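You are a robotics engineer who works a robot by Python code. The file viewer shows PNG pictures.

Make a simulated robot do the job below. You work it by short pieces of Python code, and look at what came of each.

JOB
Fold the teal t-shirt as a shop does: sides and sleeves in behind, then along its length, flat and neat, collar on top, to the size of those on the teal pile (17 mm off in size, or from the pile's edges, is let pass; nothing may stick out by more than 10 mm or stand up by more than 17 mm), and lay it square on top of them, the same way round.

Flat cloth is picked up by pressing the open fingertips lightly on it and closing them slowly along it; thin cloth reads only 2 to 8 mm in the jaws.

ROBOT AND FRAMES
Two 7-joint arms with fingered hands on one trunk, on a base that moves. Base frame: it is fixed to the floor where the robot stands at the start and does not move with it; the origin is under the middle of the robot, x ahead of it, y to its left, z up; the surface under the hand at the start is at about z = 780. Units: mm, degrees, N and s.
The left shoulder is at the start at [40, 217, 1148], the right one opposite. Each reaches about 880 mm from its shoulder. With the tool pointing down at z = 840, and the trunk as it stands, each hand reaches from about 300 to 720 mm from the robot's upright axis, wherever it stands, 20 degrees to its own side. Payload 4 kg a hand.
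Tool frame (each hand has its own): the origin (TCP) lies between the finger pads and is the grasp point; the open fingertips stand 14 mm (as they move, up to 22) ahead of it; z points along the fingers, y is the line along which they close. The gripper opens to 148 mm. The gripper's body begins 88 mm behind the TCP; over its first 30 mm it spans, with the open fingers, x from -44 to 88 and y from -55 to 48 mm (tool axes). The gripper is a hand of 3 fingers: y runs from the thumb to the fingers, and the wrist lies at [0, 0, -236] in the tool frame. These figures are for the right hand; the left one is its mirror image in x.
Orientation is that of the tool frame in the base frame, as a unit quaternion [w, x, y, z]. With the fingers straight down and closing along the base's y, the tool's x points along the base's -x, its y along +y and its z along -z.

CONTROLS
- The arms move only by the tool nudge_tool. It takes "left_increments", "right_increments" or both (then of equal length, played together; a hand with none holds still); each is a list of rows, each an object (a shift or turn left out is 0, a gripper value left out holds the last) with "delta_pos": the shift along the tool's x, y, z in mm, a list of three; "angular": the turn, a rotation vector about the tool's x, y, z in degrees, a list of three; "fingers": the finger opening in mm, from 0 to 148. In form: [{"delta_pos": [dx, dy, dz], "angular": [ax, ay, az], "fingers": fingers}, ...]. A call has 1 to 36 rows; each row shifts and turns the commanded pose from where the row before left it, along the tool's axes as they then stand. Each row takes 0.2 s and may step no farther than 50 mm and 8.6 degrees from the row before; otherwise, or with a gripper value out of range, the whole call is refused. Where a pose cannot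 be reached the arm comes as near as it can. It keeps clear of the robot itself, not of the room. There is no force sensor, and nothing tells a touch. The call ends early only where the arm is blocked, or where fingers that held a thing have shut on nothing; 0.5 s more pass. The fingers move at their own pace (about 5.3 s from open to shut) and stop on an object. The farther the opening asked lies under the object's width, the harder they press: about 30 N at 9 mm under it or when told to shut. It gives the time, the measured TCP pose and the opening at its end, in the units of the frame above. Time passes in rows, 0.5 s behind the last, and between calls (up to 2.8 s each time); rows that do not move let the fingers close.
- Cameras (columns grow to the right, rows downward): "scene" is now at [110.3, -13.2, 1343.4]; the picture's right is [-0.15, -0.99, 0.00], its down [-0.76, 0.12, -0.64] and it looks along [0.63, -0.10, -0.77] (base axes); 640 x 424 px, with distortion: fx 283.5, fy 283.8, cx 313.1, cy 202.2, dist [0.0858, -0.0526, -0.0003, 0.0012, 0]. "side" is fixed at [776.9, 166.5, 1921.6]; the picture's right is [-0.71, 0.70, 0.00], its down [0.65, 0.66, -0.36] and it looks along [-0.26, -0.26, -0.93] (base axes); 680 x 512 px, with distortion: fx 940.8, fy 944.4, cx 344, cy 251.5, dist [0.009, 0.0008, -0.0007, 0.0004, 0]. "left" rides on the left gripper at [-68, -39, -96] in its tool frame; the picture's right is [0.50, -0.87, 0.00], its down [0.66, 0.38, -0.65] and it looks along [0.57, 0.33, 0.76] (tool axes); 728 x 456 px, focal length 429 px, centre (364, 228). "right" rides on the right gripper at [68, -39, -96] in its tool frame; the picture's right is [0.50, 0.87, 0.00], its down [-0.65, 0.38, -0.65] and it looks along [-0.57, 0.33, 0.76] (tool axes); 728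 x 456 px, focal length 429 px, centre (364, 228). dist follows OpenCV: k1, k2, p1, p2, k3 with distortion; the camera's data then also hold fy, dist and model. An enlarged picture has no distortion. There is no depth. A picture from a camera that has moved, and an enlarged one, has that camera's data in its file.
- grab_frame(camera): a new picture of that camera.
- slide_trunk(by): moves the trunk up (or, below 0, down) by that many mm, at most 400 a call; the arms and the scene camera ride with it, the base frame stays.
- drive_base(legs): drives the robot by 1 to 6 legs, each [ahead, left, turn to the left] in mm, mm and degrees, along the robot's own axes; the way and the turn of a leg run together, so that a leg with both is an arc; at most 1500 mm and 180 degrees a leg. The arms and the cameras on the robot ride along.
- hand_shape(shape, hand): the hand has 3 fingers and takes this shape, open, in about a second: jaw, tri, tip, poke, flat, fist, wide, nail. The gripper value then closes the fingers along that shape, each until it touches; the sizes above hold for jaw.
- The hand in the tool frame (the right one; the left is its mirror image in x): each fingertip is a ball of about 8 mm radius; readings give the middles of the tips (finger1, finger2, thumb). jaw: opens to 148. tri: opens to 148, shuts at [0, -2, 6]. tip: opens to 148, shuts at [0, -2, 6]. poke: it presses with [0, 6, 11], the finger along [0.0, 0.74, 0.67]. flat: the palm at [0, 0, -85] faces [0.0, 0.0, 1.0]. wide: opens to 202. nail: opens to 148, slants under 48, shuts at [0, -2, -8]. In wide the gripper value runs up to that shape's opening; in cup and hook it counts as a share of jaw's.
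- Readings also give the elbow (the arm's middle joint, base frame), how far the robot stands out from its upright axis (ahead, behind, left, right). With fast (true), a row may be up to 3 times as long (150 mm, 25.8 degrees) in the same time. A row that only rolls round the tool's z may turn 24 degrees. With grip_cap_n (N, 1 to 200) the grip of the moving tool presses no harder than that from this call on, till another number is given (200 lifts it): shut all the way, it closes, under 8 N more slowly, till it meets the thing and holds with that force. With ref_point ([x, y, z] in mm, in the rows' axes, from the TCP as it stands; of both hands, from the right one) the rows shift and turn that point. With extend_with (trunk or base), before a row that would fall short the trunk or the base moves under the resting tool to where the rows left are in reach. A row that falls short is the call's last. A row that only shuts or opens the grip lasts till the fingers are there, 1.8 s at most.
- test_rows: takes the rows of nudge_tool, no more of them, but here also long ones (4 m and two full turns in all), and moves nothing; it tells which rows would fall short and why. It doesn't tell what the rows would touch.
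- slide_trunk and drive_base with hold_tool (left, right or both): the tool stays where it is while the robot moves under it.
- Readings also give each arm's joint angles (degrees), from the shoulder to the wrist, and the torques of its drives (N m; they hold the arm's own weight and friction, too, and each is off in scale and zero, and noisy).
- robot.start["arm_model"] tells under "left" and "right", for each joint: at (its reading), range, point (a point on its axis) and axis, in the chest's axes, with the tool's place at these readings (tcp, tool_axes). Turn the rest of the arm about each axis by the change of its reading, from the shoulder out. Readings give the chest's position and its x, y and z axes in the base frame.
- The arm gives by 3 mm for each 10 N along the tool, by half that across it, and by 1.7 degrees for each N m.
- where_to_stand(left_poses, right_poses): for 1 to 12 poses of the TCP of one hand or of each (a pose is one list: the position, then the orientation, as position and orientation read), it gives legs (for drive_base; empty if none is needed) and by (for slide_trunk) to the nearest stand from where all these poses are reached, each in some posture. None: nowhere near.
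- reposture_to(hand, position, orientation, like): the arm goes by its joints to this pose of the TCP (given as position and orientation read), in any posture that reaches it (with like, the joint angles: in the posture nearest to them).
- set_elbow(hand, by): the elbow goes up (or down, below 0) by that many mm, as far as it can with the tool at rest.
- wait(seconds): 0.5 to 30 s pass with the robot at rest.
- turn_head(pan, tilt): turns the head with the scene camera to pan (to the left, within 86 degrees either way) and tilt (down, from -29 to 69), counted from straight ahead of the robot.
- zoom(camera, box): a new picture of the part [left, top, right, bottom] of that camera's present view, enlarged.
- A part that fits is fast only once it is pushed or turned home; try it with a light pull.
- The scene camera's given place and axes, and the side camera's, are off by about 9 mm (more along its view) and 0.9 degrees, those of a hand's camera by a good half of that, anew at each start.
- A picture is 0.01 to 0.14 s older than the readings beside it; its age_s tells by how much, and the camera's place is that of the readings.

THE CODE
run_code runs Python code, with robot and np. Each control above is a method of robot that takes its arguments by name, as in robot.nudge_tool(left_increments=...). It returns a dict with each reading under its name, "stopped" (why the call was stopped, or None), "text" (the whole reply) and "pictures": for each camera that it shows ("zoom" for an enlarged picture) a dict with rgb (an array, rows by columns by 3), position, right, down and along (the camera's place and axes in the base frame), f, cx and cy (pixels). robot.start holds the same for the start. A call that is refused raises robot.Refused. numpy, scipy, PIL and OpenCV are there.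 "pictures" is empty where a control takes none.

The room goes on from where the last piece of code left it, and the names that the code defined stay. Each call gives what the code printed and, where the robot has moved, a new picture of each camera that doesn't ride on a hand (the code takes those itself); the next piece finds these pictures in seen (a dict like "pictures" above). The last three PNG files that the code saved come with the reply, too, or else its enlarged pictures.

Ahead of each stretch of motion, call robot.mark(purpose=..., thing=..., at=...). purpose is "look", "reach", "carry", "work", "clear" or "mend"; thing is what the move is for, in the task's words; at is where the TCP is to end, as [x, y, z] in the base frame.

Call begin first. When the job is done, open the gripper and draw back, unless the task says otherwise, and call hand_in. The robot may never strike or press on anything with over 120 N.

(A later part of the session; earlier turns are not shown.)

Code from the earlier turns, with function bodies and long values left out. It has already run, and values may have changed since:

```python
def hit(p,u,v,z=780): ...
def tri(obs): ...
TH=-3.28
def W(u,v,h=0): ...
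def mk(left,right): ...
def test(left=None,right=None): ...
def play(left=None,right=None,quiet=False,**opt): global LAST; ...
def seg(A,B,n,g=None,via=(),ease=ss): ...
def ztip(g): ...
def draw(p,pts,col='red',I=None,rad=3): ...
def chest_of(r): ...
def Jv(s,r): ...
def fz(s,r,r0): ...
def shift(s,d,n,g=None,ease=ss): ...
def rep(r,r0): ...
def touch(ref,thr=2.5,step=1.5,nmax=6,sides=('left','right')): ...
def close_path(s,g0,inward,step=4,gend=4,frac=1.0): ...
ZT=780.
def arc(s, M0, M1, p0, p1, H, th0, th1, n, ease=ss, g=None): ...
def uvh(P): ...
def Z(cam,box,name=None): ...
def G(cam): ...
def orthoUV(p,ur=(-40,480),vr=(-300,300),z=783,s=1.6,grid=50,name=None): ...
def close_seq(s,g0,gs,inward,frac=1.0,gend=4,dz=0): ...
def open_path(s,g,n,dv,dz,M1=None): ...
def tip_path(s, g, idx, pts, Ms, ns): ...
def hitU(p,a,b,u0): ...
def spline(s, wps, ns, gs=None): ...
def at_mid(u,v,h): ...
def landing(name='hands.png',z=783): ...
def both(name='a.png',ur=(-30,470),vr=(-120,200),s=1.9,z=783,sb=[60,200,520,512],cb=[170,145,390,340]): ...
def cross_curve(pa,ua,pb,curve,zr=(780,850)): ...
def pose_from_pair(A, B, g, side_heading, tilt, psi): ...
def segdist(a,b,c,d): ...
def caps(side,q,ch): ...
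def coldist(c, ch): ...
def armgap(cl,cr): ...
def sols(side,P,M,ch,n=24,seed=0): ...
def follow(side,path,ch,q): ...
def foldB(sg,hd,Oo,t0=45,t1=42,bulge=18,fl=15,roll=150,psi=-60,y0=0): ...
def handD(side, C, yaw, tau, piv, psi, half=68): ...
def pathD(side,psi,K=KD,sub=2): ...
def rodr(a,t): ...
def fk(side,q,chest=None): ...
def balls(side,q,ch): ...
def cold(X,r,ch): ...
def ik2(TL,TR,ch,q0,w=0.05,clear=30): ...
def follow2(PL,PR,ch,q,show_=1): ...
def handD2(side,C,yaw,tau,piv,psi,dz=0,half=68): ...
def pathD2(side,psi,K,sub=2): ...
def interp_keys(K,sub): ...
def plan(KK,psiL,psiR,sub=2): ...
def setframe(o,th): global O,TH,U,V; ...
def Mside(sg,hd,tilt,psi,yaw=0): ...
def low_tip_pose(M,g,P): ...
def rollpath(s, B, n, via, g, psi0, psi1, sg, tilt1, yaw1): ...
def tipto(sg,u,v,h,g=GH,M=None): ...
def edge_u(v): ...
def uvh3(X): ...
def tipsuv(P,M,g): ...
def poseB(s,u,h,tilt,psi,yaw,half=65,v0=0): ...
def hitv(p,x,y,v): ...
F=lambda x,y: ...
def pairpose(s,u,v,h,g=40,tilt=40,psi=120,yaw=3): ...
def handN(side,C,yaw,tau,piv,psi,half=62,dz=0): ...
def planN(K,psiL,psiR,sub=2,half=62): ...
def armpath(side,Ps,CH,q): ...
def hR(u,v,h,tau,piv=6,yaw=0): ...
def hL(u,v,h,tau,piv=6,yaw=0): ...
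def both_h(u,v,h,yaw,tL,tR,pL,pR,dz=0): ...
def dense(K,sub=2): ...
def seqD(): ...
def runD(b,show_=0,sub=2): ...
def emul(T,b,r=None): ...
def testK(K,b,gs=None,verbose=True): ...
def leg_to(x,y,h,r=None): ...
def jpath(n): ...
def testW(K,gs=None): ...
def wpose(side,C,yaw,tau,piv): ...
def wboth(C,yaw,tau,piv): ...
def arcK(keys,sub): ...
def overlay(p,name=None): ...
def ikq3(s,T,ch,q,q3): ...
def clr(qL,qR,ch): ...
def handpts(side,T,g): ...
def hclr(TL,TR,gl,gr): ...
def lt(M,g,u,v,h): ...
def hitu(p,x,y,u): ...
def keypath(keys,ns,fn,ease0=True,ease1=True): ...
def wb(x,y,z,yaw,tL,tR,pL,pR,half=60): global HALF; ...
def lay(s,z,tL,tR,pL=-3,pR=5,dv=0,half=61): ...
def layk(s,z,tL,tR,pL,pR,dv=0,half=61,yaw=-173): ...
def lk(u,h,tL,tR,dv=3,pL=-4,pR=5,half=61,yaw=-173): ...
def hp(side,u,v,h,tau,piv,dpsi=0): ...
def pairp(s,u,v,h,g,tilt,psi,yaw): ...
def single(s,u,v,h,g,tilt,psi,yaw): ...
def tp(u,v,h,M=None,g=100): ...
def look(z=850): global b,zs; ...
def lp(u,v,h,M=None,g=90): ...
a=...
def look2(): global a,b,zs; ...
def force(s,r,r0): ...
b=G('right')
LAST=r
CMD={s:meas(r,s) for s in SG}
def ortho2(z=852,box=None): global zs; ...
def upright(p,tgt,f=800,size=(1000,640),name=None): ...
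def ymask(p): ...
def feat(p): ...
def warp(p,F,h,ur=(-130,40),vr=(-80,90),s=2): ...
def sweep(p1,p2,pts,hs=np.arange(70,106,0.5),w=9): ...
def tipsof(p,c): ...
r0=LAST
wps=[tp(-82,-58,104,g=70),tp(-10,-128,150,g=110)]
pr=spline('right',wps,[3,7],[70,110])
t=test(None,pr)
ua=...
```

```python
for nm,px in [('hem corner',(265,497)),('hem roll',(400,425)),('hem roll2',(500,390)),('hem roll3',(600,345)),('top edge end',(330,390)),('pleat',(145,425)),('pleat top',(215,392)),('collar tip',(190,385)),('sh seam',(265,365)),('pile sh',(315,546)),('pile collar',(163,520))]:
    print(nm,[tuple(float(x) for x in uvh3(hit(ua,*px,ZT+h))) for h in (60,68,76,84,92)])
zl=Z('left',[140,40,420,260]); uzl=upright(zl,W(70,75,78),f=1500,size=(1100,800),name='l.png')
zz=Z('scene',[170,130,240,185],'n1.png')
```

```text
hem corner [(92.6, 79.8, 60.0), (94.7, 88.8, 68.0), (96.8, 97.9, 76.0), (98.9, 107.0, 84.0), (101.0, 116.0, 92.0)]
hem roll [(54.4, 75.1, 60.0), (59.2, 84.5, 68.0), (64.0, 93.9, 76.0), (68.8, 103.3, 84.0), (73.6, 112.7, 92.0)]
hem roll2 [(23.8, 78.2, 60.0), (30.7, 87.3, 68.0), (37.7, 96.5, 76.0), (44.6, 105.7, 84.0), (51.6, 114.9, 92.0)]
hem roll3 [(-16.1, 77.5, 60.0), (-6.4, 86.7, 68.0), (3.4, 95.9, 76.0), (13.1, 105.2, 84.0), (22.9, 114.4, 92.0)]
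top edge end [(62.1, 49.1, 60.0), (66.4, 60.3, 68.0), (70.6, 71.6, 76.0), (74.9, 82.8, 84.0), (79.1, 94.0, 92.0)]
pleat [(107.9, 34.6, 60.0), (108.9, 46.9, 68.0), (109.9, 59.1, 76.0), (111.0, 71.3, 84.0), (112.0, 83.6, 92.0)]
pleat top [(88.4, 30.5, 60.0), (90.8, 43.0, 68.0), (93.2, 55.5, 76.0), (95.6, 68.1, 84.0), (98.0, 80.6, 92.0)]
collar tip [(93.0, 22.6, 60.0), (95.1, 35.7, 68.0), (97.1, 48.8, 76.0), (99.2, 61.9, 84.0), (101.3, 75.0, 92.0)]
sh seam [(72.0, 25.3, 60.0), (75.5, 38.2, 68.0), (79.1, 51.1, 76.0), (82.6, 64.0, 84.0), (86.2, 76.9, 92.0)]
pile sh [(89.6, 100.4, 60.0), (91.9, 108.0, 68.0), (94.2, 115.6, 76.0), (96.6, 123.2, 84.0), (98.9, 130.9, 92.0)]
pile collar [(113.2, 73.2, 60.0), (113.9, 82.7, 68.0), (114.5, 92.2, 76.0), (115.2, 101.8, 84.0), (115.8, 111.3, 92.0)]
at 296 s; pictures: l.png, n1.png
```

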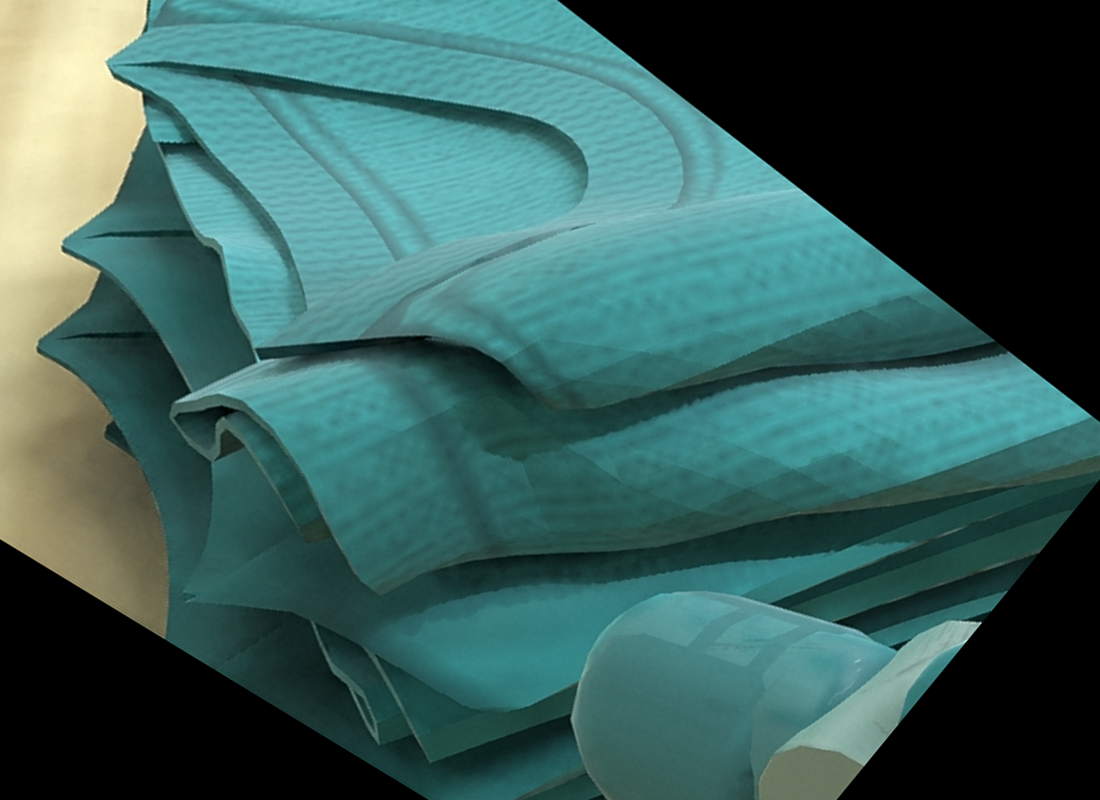

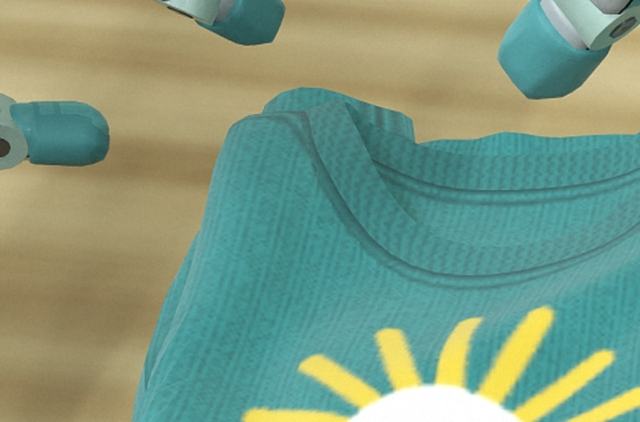

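```python
for nm,p1,p2 in [('collar tip',(258,352),(346,101)),('seam junction',(412,296),(306,116)),('pleat',(205,398),(300,88)),('flap end',(214,458),(412,120))]:
    X,e=tri([(uzl,*p1),(zz,*p2)]); print(nm,uvh3(X),np.round(e,1))
# crest of the left roll: where the scene silhouette and the left-camera contour meet
for px in [(228,130),(212,165),(200,215),(185,270),(165,330)]:
    print(px,[tuple(float(x) for x in uvh3(hit(zz,*px,ZT+h))) for h in (80,88,96)])
for px in [(122,200),(170,178),(220,163),(270,154),(330,149),(380,134),(420,128),(455,129),(500,116),(540,123)]:
    print(px,[tuple(float(x) for x in hitv(ua,*px,v)) for v in (-66,-74,-82)])
```

```text
collar tip [99.3 59.2 81.3] [1.1 1.1]
seam junction [82.5 65.4 88.8] [0.6 0.6]
pleat [106.   72.9  83.6] [3. 3.]
flap end [107.3  47.5  63. ] [2.5 2.5]
(228, 130) [(87.5, 92.5, 80.0), (77.5, 87.5, 88.0), (67.4, 82.4, 96.0)]
(212, 165) [(71.7, 93.4, 80.0), (62.0, 88.4, 88.0), (52.2, 83.3, 96.0)]
(200, 215) [(49.8, 91.6, 80.0), (40.5, 86.6, 88.0), (31.2, 81.5, 96.0)]
(185, 270) [(26.9, 90.1, 80.0), (18.0, 85.2, 88.0), (9.1, 80.2, 96.0)]
(165, 330) [(3.1, 89.7, 80.0), (-5.4, 84.7, 88.0), (-13.8, 79.7, 96.0)]
(122, 200) [(85.3, -66.0, 88.9), (84.3, -74.0, 86.4), (83.2, -82.0, 83.9)]
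(170, 178) [(67.8, -66.0, 93.6), (66.2, -74.0, 91.3), (64.6, -82.0, 89.0)]
(220, 163) [(49.0, -66.0, 95.9), (46.8, -74.0, 93.7), (44.7, -82.0, 91.4)]
(270, 154) [(29.3, -66.0, 96.1), (26.5, -74.0, 93.8), (23.8, -82.0, 91.6)]
(330, 149) [(3.8, -66.0, 93.8), (0.3, -74.0, 91.5), (-3.1, -82.0, 89.2)]
(380, 134) [(-20.0, -66.0, 96.5), (-24.2, -74.0, 94.2), (-28.3, -82.0, 92.0)]
(420, 128) [(-40.3, -66.0, 96.1), (-45.0, -74.0, 93.8), (-49.7, -82.0, 91.5)]
(455, 129) [(-59.1, -66.0, 92.8), (-64.4, -74.0, 90.5), (-69.7, -82.0, 88.1)]
(500, 116) [(-85.4, -66.0, 95.2), (-91.4, -74.0, 92.9), (-97.5, -82.0, 90.6)]
(540, 123) [(-110.9, -66.0, 88.2), (-117.7, -74.0, 85.7), (-124.5, -82.0, 83.2)]
at 296 s; pictures: none, as the robot has not moved
```

```python
for yaw in (0,6,12):
  for tilt in (36,43):
    M=Mside(1,TH,tilt,60,yaw)
    wps=[lp(122,105,92,M),lp(126,44,78,M),lp(106,44,77,M)]
    pl=spline('left',wps,[5,5,5],90)
    t=robot.test_rows(**mk(pl,None))
    X,R=handpts('left',wps[-1],90); k=np.argsort(X[:,2]-R)[:3]
    print(yaw,tilt,t['text'].split('\n')[0][:200],[ (uvh3(X[i]),R[i]) for i in k], round(min(hclr(p[:2],CMD['right'],90,110) for p in pl)))
print(LAST['left_joint angles'],LAST['left_elbow'] if 'left_elbow' in LAST else [k for k in LAST])
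zr=Z('right',[380,0,728,300],'r.png'); print(uvh3(b['position']))
orthoUV(b,ur=(40,140),vr=(-110,70),s=5,grid=10,z=ZT+70,name='a.png')
```

```text
0 36 left hand would fall short: row 4, 5 (row 4: the arm is stretched; short by 12.0 mm and 5.0 degrees; no clear posture reaches the last pose from here; it does with the base 100.0 mm ahead and 0.0 to t [(array([106.,  44.,  77.]), np.int64(10)), (array([106. ,  48.8,  77.9]), np.int64(10)), (array([106. ,  67.9,  81.7]), np.int64(13))] 55
0 43 left hand would fall short: row 4, 5 (row 4: the arm is stretched; short by 10.0 mm and 4.0 degrees; no clear posture reaches the last pose from here; it does with the base 100.0 mm ahead and 0.0 to t [(array([106. ,  68.3,  78.8]), np.int64(13)), (array([106.,  44.,  77.]), np.int64(10)), (array([106. ,  48.9,  77.4]), np.int64(10))] 62
6 36 left hand would fall short: row 4, 5 (row 4: the arm is stretched; short by 7.0 mm and 2.0 degrees; another posture of the arm reaches the last pose; with extend_with the robot looks for a place from  [(array([106.,  44.,  77.]), np.int64(10)), (array([105.5,  48.7,  77.9]), np.int64(10)), (array([103.5,  67.7,  81.7]), np.int64(13))] 50
6 43 left hand would fall short: row 4, 5 (row 4: the arm is stretched; short by 9.0 mm and 2.0 degrees; another posture of the arm reaches the last pose; with extend_with the robot looks for a place from  [(array([103.5,  68.1,  78.8]), np.int64(13)), (array([106.,  44.,  77.]), np.int64(10)), (array([105.5,  48.8,  77.4]), np.int64(10))] 57
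12 36 left hand would fall short: row 5 (row 5: the arm is stretched; short by 9.0 mm and 2.0 degrees; another posture of the arm reaches the last pose; with extend_with the robot looks for a place from whi [(array([106.,  44.,  77.]), np.int64(10)), (array([105. ,  48.7,  77.9]), np.int64(10)), (array([101. ,  67.4,  81.7]), np.int64(13))] 46
12 43 left hand would fall short: row 5 (row 5: the arm is stretched; short by 9.0 mm and 2.0 degrees; another posture of the arm reaches the last pose; with extend_with the robot looks for a place from whi [(array([101. ,  67.7,  78.8]), np.int64(13)), (array([106.,  44.,  77.]), np.int64(10)), (array([105. ,  48.7,  77.4]), np.int64(10))] 53
[79.3, 33.8, -63.9, 55.9, 134.0, -91.5, -150.4] [365.9, 562.0, 1043.0]
[ -6.  -95.9 323.4]
at 296 s; pictures: scene, side, r.png, a.png
```

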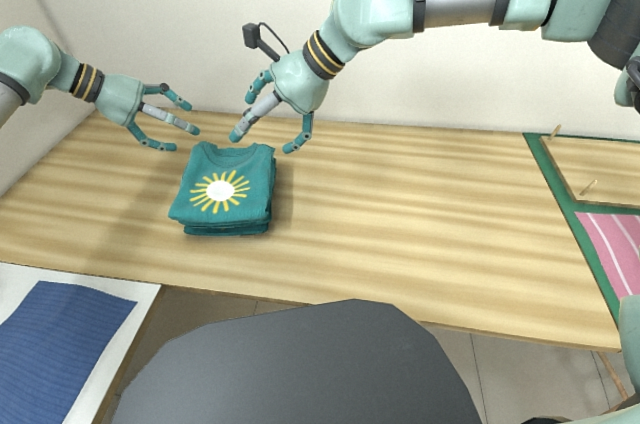

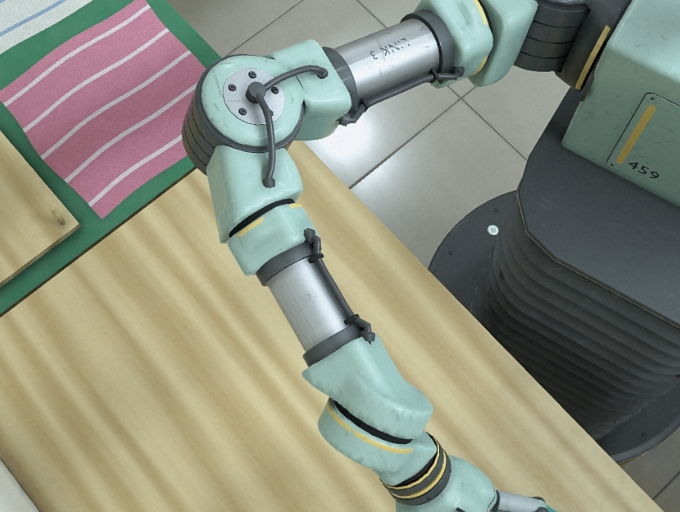

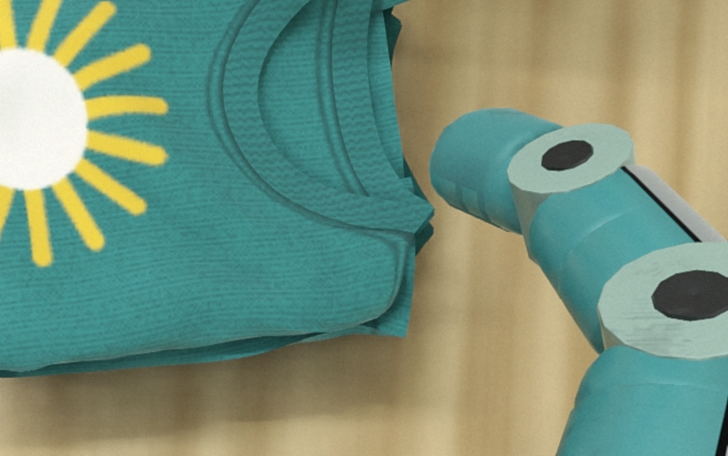

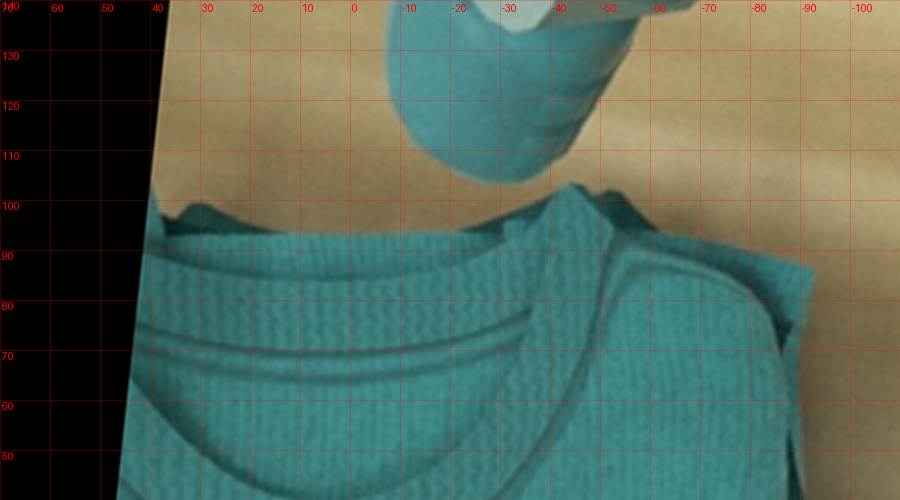

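```python
g=70
wps=[lp(84,100,116,g=g),lp(88,22,110,g=g),lp(88,14,88,g=g),lp(86,28,85.5,g=g),lp(80,58,84.5,g=g)]
pl=spline('left',wps,[3,5,3,3,6],g)
c=min(hclr(p[:2],CMD['right'],90,110) for p in pl); print(c)
t=test(pl,None)
robot.mark(purpose='work',thing='teal t-shirt',at=[float(x) for x in wps[-1][0]])
r0=LAST
if 'every row is in reach' in t['text'] and c>8:
    r=play(left=pl); print(force('left',r,r0), r['left_elbow'])
    look2(); ua=upright(a,W(60,50,70),f=600,name='l.png')
```

```text
19.276180252778524
left_increments 20 max step 19.6 0.0
every row is in reach
left fingertips at the last pose, as now bent (base frame): [[712.0, 394.0, 857.0], [701.0, 321.0, 911.0], [781.0, 365.0, 911.0]]
left [729.9 362.5 897.9] err [ 1.1 -1.5  0.1] [-0.1 -0.1 -0. ] gap 69.6 tipz [np.float64(864.7), np.float64(909.2), np.float64(908.0)] tq [18.73, 1.26, 7.5, 0.48, 0.41, 0.35, 0.06]
right [648.7 234.4 977.5] err [ 0.8 -0.7  0.6] [ 0.   0.  -0.2] gap 106.2 tipz [np.float64(994.0), np.float64(929.8), np.float64(993.6)] tq [16.3, -1.2, 7.52, -1.72, 0.31, 0.45, -0.03]
t 299.9 stopped None
[ 0.7 -0.5  0.2] [375.0, 551.0, 1034.0]
at 300 s; pictures: scene, side, a.png, n1.png, l.png
```

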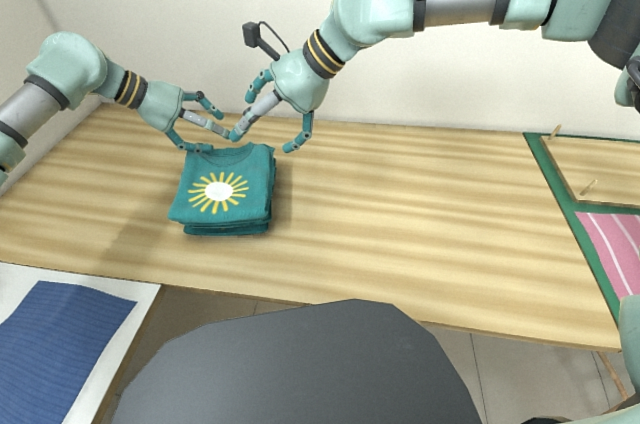

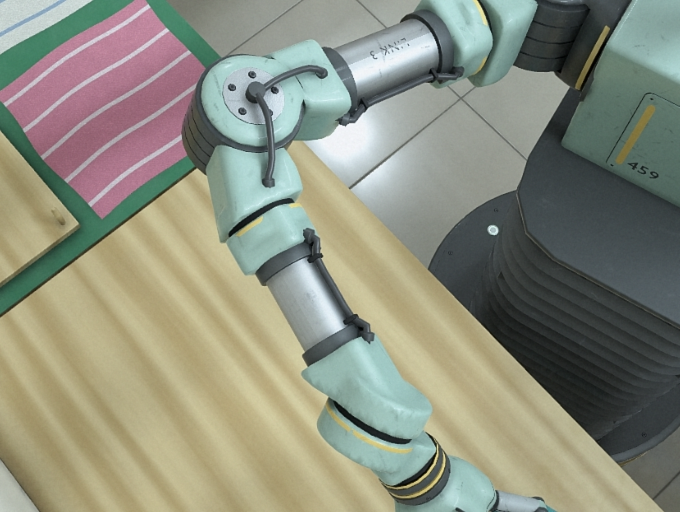

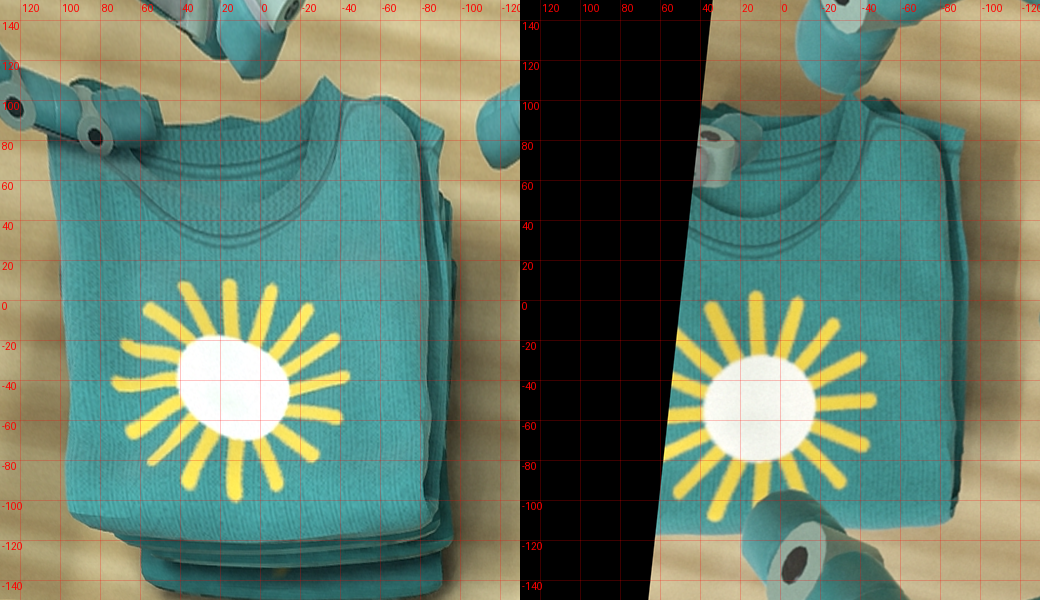

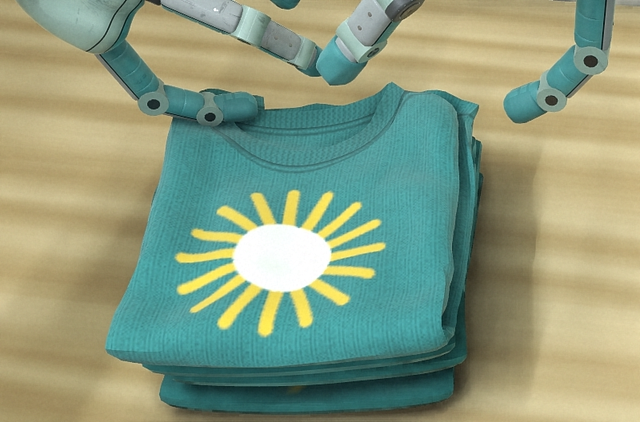

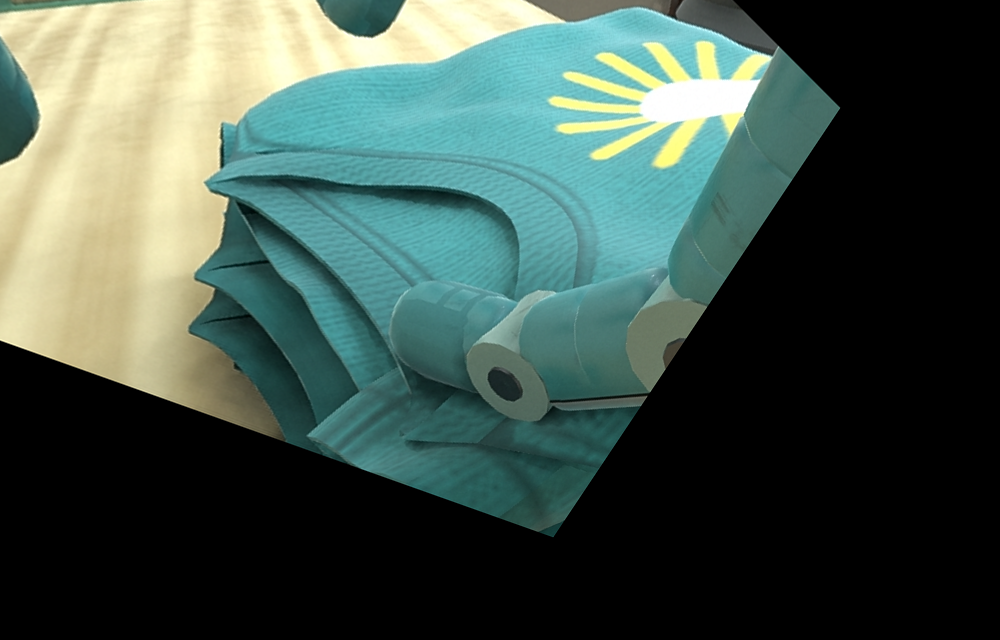

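```python
zz=Z('scene',[160,130,240,185],'n1.png')
zl=Z('left',[0,0,420,300],'l.png')
orthoUV(zz,ur=(-20,130),vr=(0,130),s=5,grid=10,z=ZT+74,name='a.png')
```

```text
at 300 s; pictures: n1.png, l.png, a.png
```

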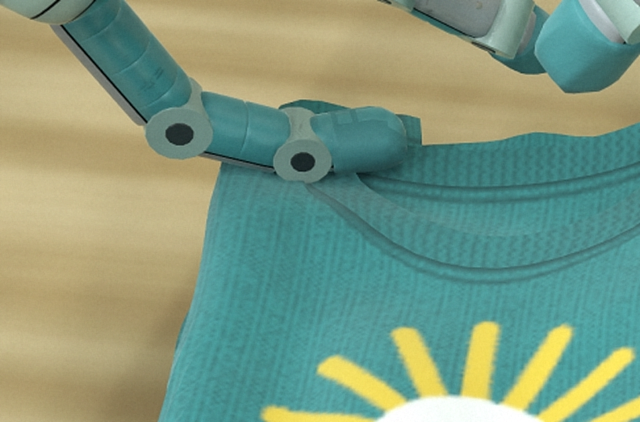

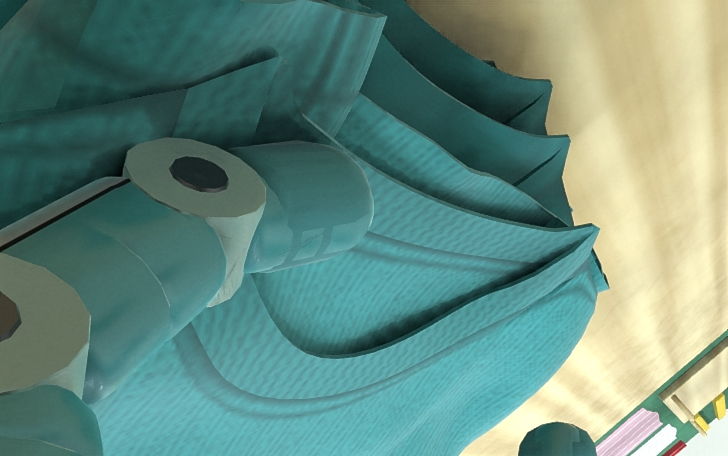

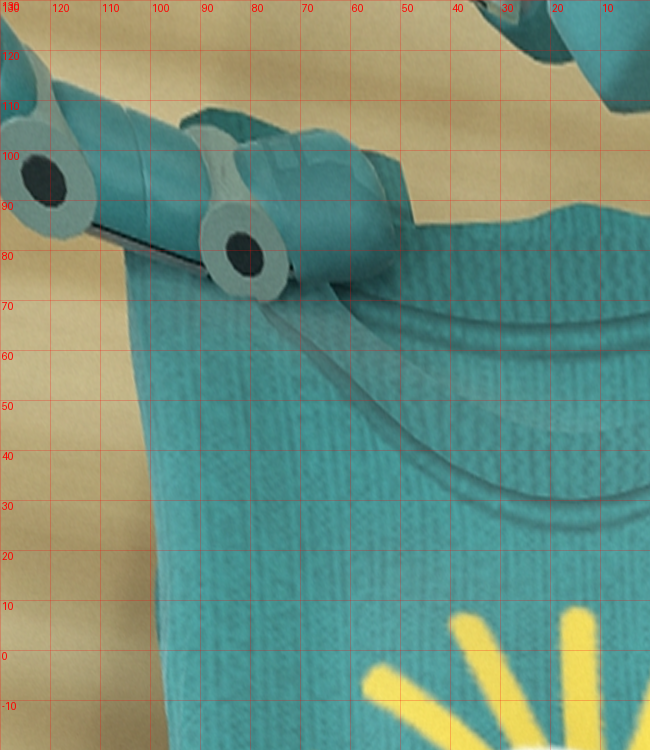

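```python
end=lp(80,47,84.5,g=70)
robot.mark(purpose='mend',thing='teal t-shirt',at=[float(x) for x in end[0]])
pl=seg(CMD['left'],end,5,70)
print(min(hclr(p[:2],CMD['right'],70,110) for p in pl))
r=play(left=pl)
look2(); ua=upright(a,W(60,50,70),f=600,name='l.png')
```

```text
59.22246140162734
left [730.8 352.3 897.8] err [ 0.7 -0.8  0. ] [ 0.  0. -0.] gap 69.6 tipz [np.float64(864.7), np.float64(909.0), np.float64(907.8)] tq [20.11, 0.12, 7.39, 0.4, 0.32, 0.45, 0.14]
right [648.6 234.4 977.4] err [ 0.7 -0.7  0.5] [ 0.   0.  -0.2] gap 106.2 tipz [np.float64(993.9), np.float64(929.7), np.float64(993.5)] tq [16.11, -1.14, 7.5, -1.65, 0.28, 0.46, -0.01]
t 301.2 stopped None
at 301 s; pictures: scene, side, a.png, n1.png, l.png
```

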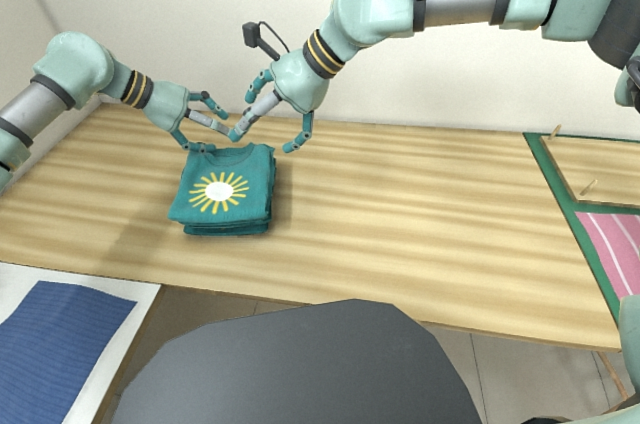

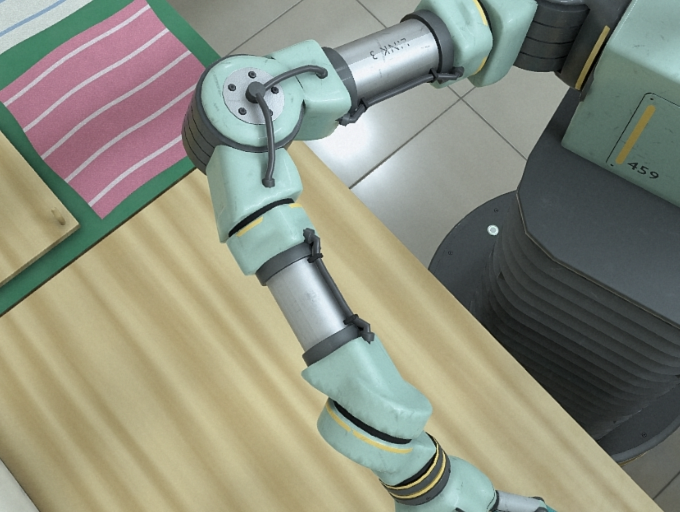

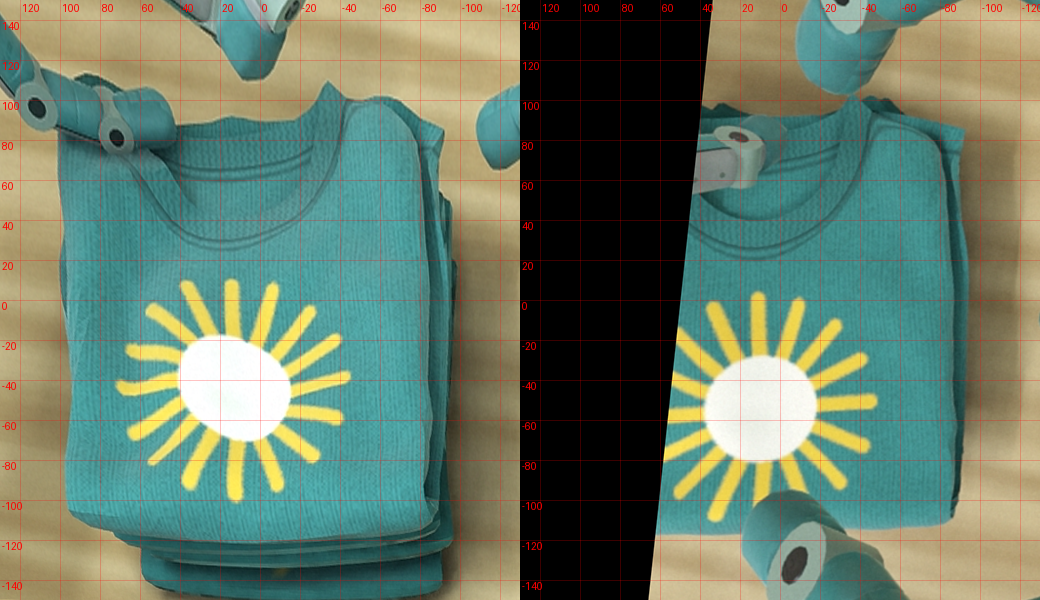

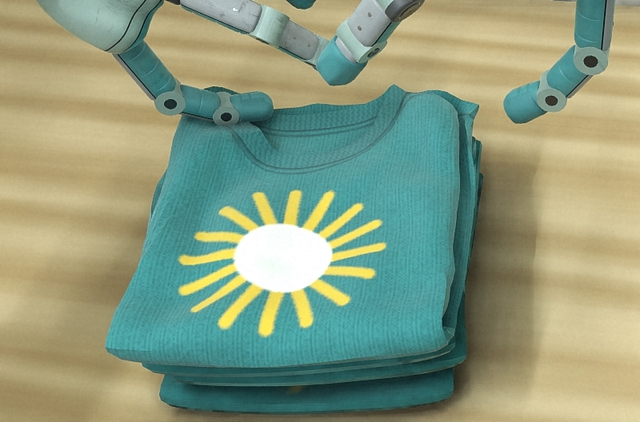

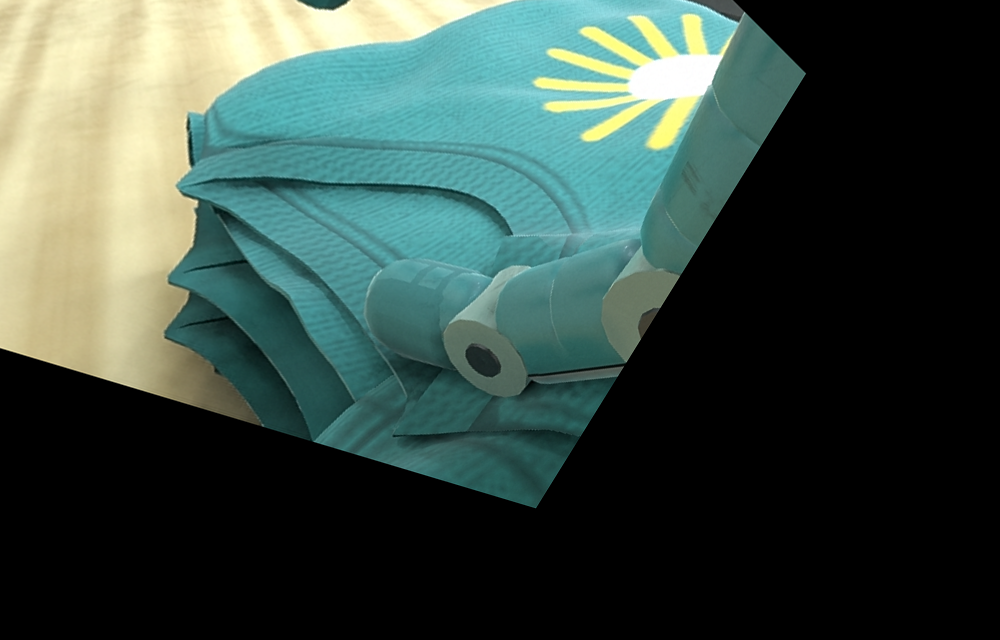

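```python
wps=[lp(80,47,106,g=70),lp(78,150,112,g=110)]
pl=spline('left',wps,[3,7],[70,110])
c=min(hclr(p[:2],CMD['right'],70,110) for p in pl); print(c)
t=test(pl,None)
robot.mark(purpose='clear',thing='teal t-shirt',at=[float(x) for x in wps[-1][0]])
if 'every row is in reach' in t['text'] and c>8:
    r=play(left=pl); print(r['left_elbow'])
    look2(); ua=upright(a,W(20,60,70),f=800,size=(1100,700),name='l.png')
```

```text
47.332952549087096
left_increments 10 max step 19.3 0.0
every row is in reach
left fingertips at the last pose, as now bent (base frame): [[709.0, 465.0, 905.0], [701.0, 406.0, 949.0], [765.0, 442.0, 949.0]]
left [723.1 441.4 939. ] err [ 0.4 -0.9  0.1] [-0.1 -0.1 -0. ] gap 107.3 tipz [np.float64(891.8), np.float64(956.5), np.float64(957.0)] tq [19.18, 1.12, 6.93, 0.5, 0.45, 0.33, 0.02]
right [648.6 234.6 977.4] err [ 0.7 -0.5  0.5] [ 0.   0.  -0.2] gap 106.2 tipz [np.float64(993.9), np.float64(929.7), np.float64(993.5)] tq [16.06, -1.31, 7.52, -1.74, 0.34, 0.46, -0.02]
t 303.6 stopped None
[367.0, 564.0, 1059.0]
at 304 s; pictures: scene, side, a.png, n1.png, l.png
```

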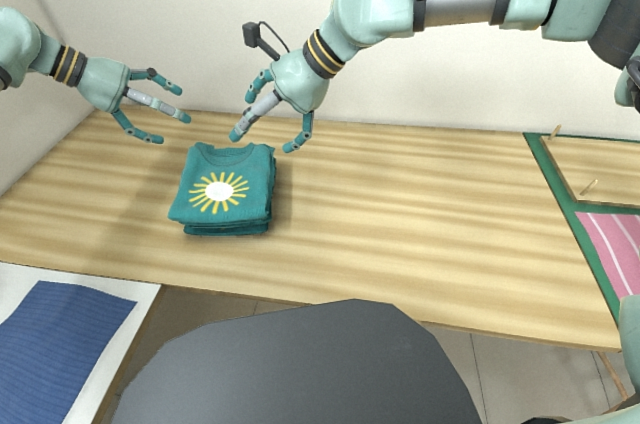

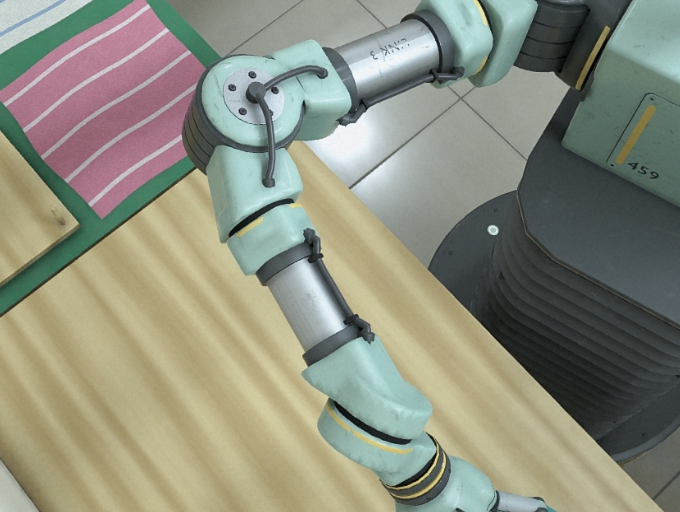

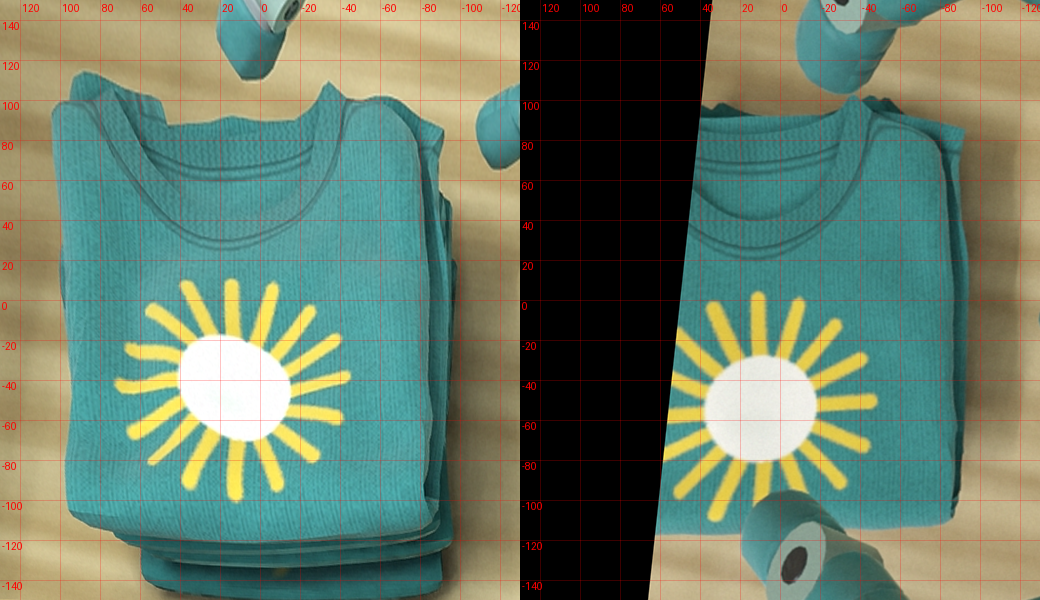

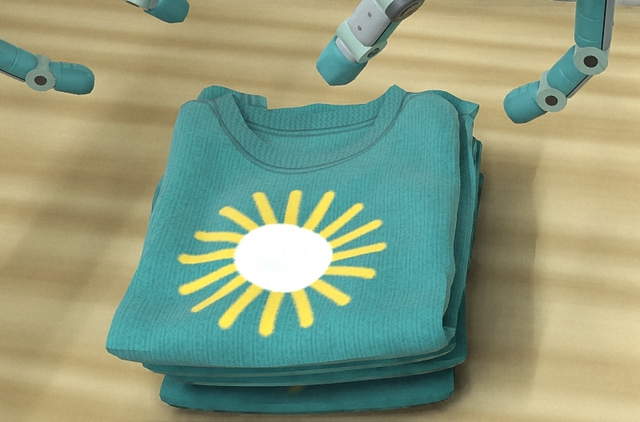

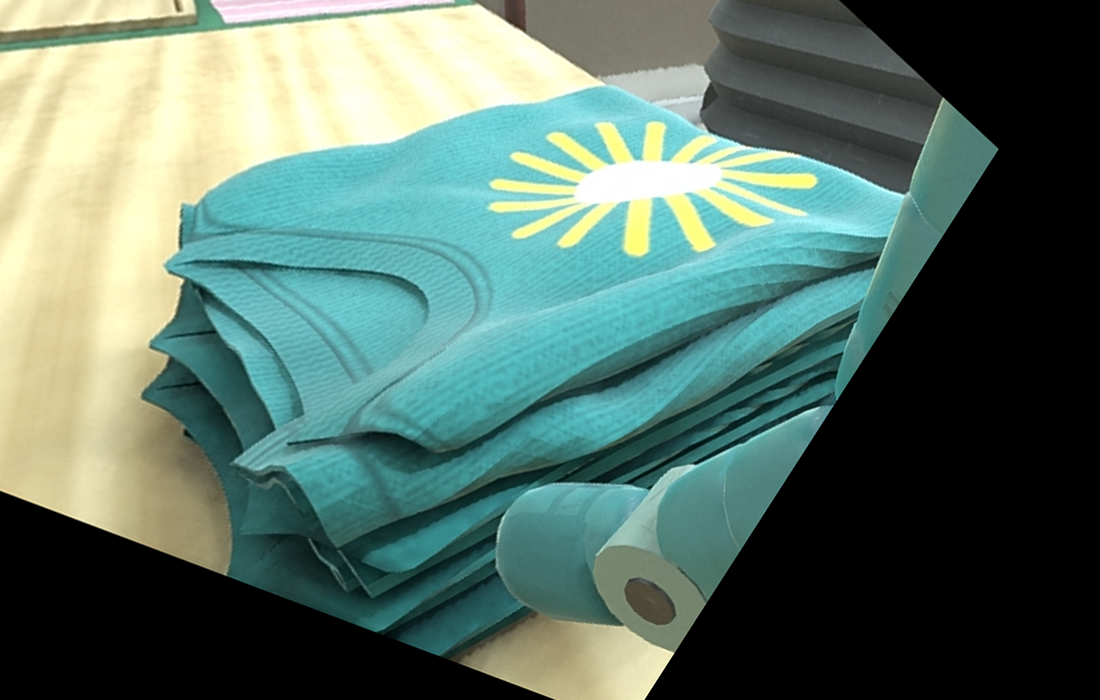

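```python
zl=Z('left',[150,30,440,260]); uzl=upright(zl,W(75,75,76),f=1900,size=(1100,800),name='l.png')
zz=Z('scene',[170,130,240,185],'n1.png'); print(uvh3(a['position']))
```

```text
[121.9 219.8 202.2]
at 304 s; pictures: l.png, n1.png
```

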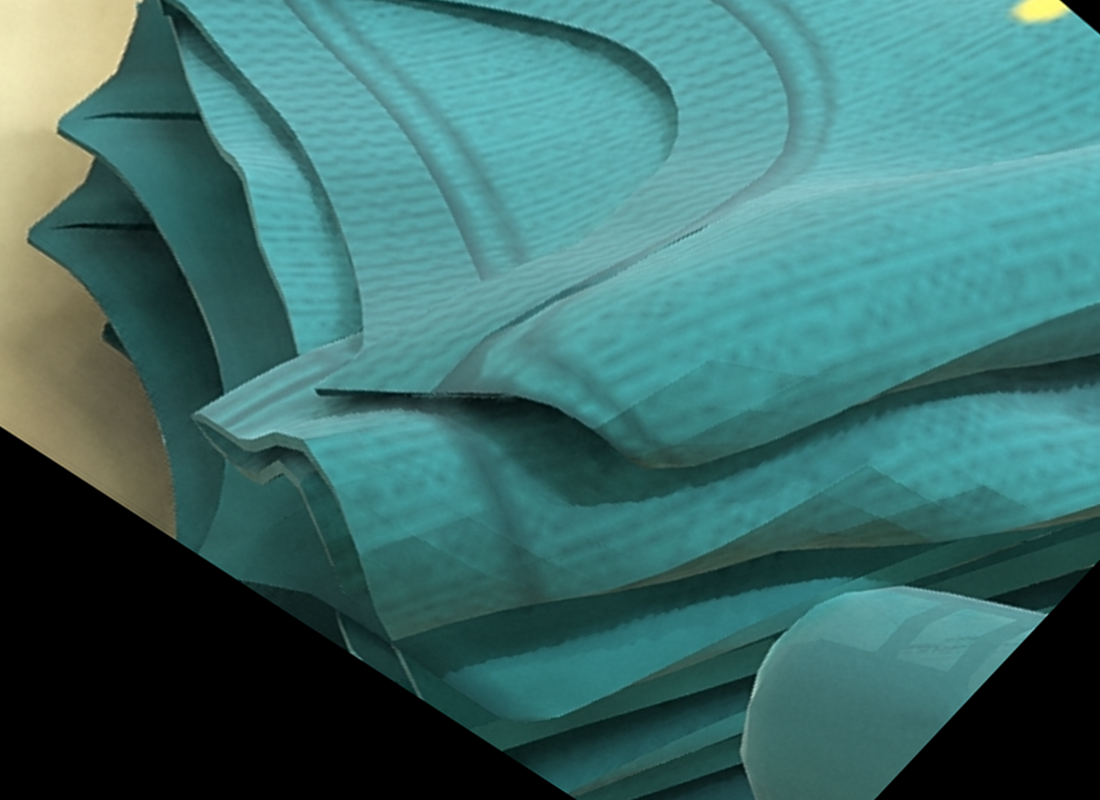

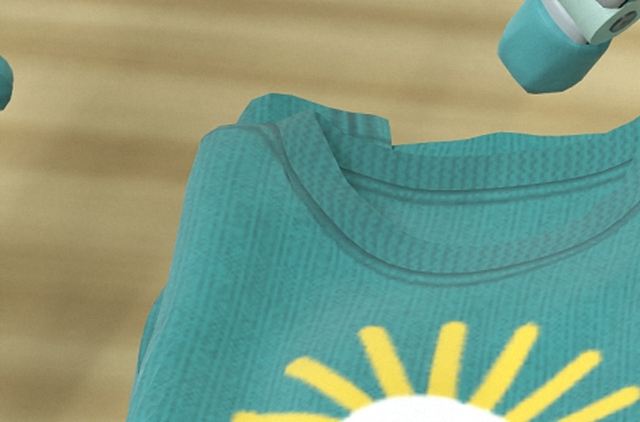

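```python
for nm,p1,p2 in [('collar tip',(317,391),(313,110)),('seam junction',(505,352),(274,128)),('pleat',(290,437),(272,94)),('flap end',(193,416),(388,119)),('top corner',(640,462),(203,140))]:
    X,e=tri([(uzl,*p1),(zz,*p2)]); print(nm,uvh3(X),np.round(e,1))
for nm,px in [('hem corner',(393,638)),('hem roll',(780,552)),('hem roll',(1050,515)),('top edge',(700,465)),('top edge',(880,398)),('hem main',(295,355)),('flap end',(193,416))]:
    print(nm,[tuple(float(x) for x in uvh3(hit(uzl,*px,ZT+h))) for h in (66,70,76,84)])
for px in [(140,350),(150,310),(165,285),(180,230),(197,160)]:
    print(px,[tuple(float(x) for x in uvh3(hit(zz,*px,ZT+h))) for h in (72,80,88)])
```

```text
collar tip [97.8 69.5 78.2] [0.6 0.6]
seam junction [80.4 75.8 84.7] [0.5 0.5]
pleat [102.2  81.1  82.1] [1.3 1.3]
flap end [109.5  53.1  64.8] [0.6 0.6]
top corner [74.1 95.4 85.4] [1.5 1.5]
hem corner [(97.1, 93.4, 66.0), (97.8, 97.1, 70.0), (98.9, 102.7, 76.0), (100.4, 110.1, 84.0)]
hem roll [(56.4, 94.0, 66.0), (58.3, 97.7, 70.0), (61.2, 103.2, 76.0), (65.0, 110.6, 84.0)]
hem roll [(27.3, 97.6, 66.0), (30.1, 101.2, 70.0), (34.2, 106.6, 76.0), (39.8, 113.8, 84.0)]
top edge [(59.3, 79.0, 66.0), (61.1, 83.1, 70.0), (63.9, 89.3, 76.0), (67.6, 97.6, 84.0)]
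top edge [(35.9, 74.6, 66.0), (38.4, 78.9, 70.0), (42.2, 85.3, 76.0), (47.2, 93.8, 84.0)]
hem main [(96.8, 46.7, 66.0), (97.6, 51.8, 70.0), (98.7, 59.4, 76.0), (100.1, 69.6, 84.0)]
flap end [(109.9, 53.9, 66.0), (110.3, 58.8, 70.0), (110.8, 66.1, 76.0), (111.5, 75.9, 84.0)]
(140, 350) [(3.3, 99.1, 72.0), (-5.0, 94.0, 80.0), (-13.2, 88.9, 88.0)]
(150, 310) [(19.1, 100.4, 72.0), (10.5, 95.3, 80.0), (2.0, 90.2, 88.0)]
(165, 285) [(29.1, 98.8, 72.0), (20.4, 93.7, 80.0), (11.6, 88.6, 88.0)]
(180, 230) [(52.2, 100.3, 72.0), (43.0, 95.2, 80.0), (33.8, 90.1, 88.0)]
(197, 160) [(83.2, 103.0, 72.0), (73.4, 97.9, 80.0), (63.7, 92.7, 88.0)]
at 304 s; pictures: none, as the robot has not moved
```

```python
def skyline(p,xs):
    I=p['rgb'].astype(int); m=(I[...,1]-I[...,0]>35)&(I[...,2]-I[...,0]>30); out=[]
    for x in xs:
        c=np.convolve(m[:,x],np.ones(12),'valid'); y=np.nonzero(c>=12)[0]
        if len(y): out.append((x,int(y[0])))
    return out
for px in skyline(ua,range(200,720,40)):
    print(px,[tuple(float(x) for x in hitv(ua,*px,v)) for v in (-62,-70,-78)])
for px in [(400,380),(450,345),(520,318),(600,298),(680,272),(760,232),(820,222)]:
    print(px,[tuple(float(x) for x in hitv(ua,*px,v)) for v in (66,74,80)])
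for tilt,yaw,g in [(43,6,90),(43,14,90),(36,14,90),(36,22,90),(30,22,100),(36,14,70)]:
    M=Mside(-1,TH,tilt,-60,yaw)
    wps=[tp(90,-10,125,M,g),tp(121,57,100,M,g),tp(121,58,76,M,g),tp(100,58,76,M,g)]
    pr=spline('right',wps,[6,5,3,5],g)
    t=robot.test_rows(**mk(None,pr))
    X,R=handpts('right',wps[-1],g)
    print(tilt,yaw,g,t['text'].split('\n')[0][:120], round(min(hclr(CMD['left'],p[:2],110,g) for p in pr)), tipsuv(*wps[-1],g))
```

```text
(200, 202) [(86.1, -62.0, 85.6), (85.1, -70.0, 82.3), (84.1, -78.0, 79.0)]
(240, 174) [(70.9, -62.0, 92.5), (69.5, -70.0, 89.4), (68.0, -78.0, 86.3)]
(280, 158) [(56.3, -62.0, 95.3), (54.4, -70.0, 92.2), (52.6, -78.0, 89.2)]
(320, 150) [(41.6, -62.0, 95.2), (39.3, -70.0, 92.2), (37.0, -78.0, 89.1)]
(360, 145) [(26.4, -62.0, 94.0), (23.7, -70.0, 91.0), (21.0, -78.0, 87.9)]
(400, 139) [(10.3, -62.0, 93.2), (7.2, -70.0, 90.1), (4.0, -78.0, 87.0)]
(440, 123) [(-6.9, -62.0, 96.2), (-10.5, -70.0, 93.2), (-14.2, -78.0, 90.2)]
(480, 110) [(-24.7, -62.0, 98.2), (-28.9, -70.0, 95.2), (-33.0, -78.0, 92.3)]
(520, 104) [(-43.2, -62.0, 97.4), (-47.9, -70.0, 94.4), (-52.6, -78.0, 91.4)]
(560, 96) [(-62.8, -62.0, 97.4), (-68.0, -70.0, 94.4), (-73.3, -78.0, 91.4)]
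(600, 86) [(-83.4, -62.0, 98.2), (-89.2, -70.0, 95.3), (-95.0, -78.0, 92.3)]
(640, 98) [(-105.8, -62.0, 89.3), (-112.3, -70.0, 86.1), (-118.8, -78.0, 82.9)]
(680, 115) [(-130.7, -62.0, 77.1), (-137.8, -70.0, 73.5), (-145.0, -78.0, 70.0)]
(400, 380) [(68.0, 66.0, 82.5), (70.8, 74.0, 88.7), (72.9, 80.0, 93.4)]
(450, 345) [(53.8, 66.0, 87.7), (57.3, 74.0, 93.7), (60.0, 80.0, 98.2)]
(520, 318) [(33.2, 66.0, 88.7), (37.8, 74.0, 94.6), (41.3, 80.0, 99.1)]
(600, 298) [(7.3, 66.0, 86.4), (13.2, 74.0, 92.5), (17.7, 80.0, 97.0)]
(680, 272) [(-21.7, 66.0, 86.0), (-14.2, 74.0, 92.0), (-8.6, 80.0, 96.5)]
(760, 232) [(-53.2, 66.0, 90.6), (-44.1, 74.0, 96.4), (-37.3, 80.0, 100.7)]
(820, 222) [(-81.0, 66.0, 86.7), (-70.5, 74.0, 92.7), (-62.6, 80.0, 97.2)]
43 6 90 right hand would fall short: row 9, 10, 11 (row 9: the arm is stretched; short by 8.0 mm and 0.0 degrees; no clear postu -19 [array([151.7, 111. , 130.2]), array([100.,  58.,  76.]), array([ 60.4, 120.6, 130.2])]
43 14 90 right hand would fall short: row 11 (row 11: the arm is stretched; short by 6.0 mm and 0.0 degrees; another posture of t -12 [array([158.6, 103.3, 130.2]), array([100.,  58.,  76.]), array([ 69.5, 125.5, 130.2])]
36 14 90 right hand would fall short: row 9, 10, 11 (row 9: the arm is stretched; short by 15.0 mm and 0.0 degrees; no clear post -18 [array([160.1, 109.3, 122.7]), array([100.,  58.,  76.]), array([ 71. , 131.5, 122.7])]
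36 22 90 right hand would fall short: row 10, 11 (row 10: the arm is stretched; short by 13.0 mm and 0.0 degrees; another posture -11 [array([166.6, 100.4, 122.7]), array([100.,  58.,  76.]), array([ 81.5, 134.8, 122.7])]
30 22 100 right hand would fall short: row 8, 9, 10, 11 (row 8: the arm is stretched; short by 15.0 mm and 0.0 degrees; no clear p -17 [array([174.8, 109. , 119.5]), array([100.,  58.,  76.]), array([ 81.7, 146.7, 119.5])]
36 14 70 right hand would fall short: row 9, 10, 11 (row 9: the arm is stretched; short by 7.0 mm and 0.0 degrees; another postur -16 [array([148.8,  99.6, 113.9]), array([100.,  58.,  76.]), array([ 76.5, 117.6, 113.9])]
at 304 s; pictures: scene, side
```

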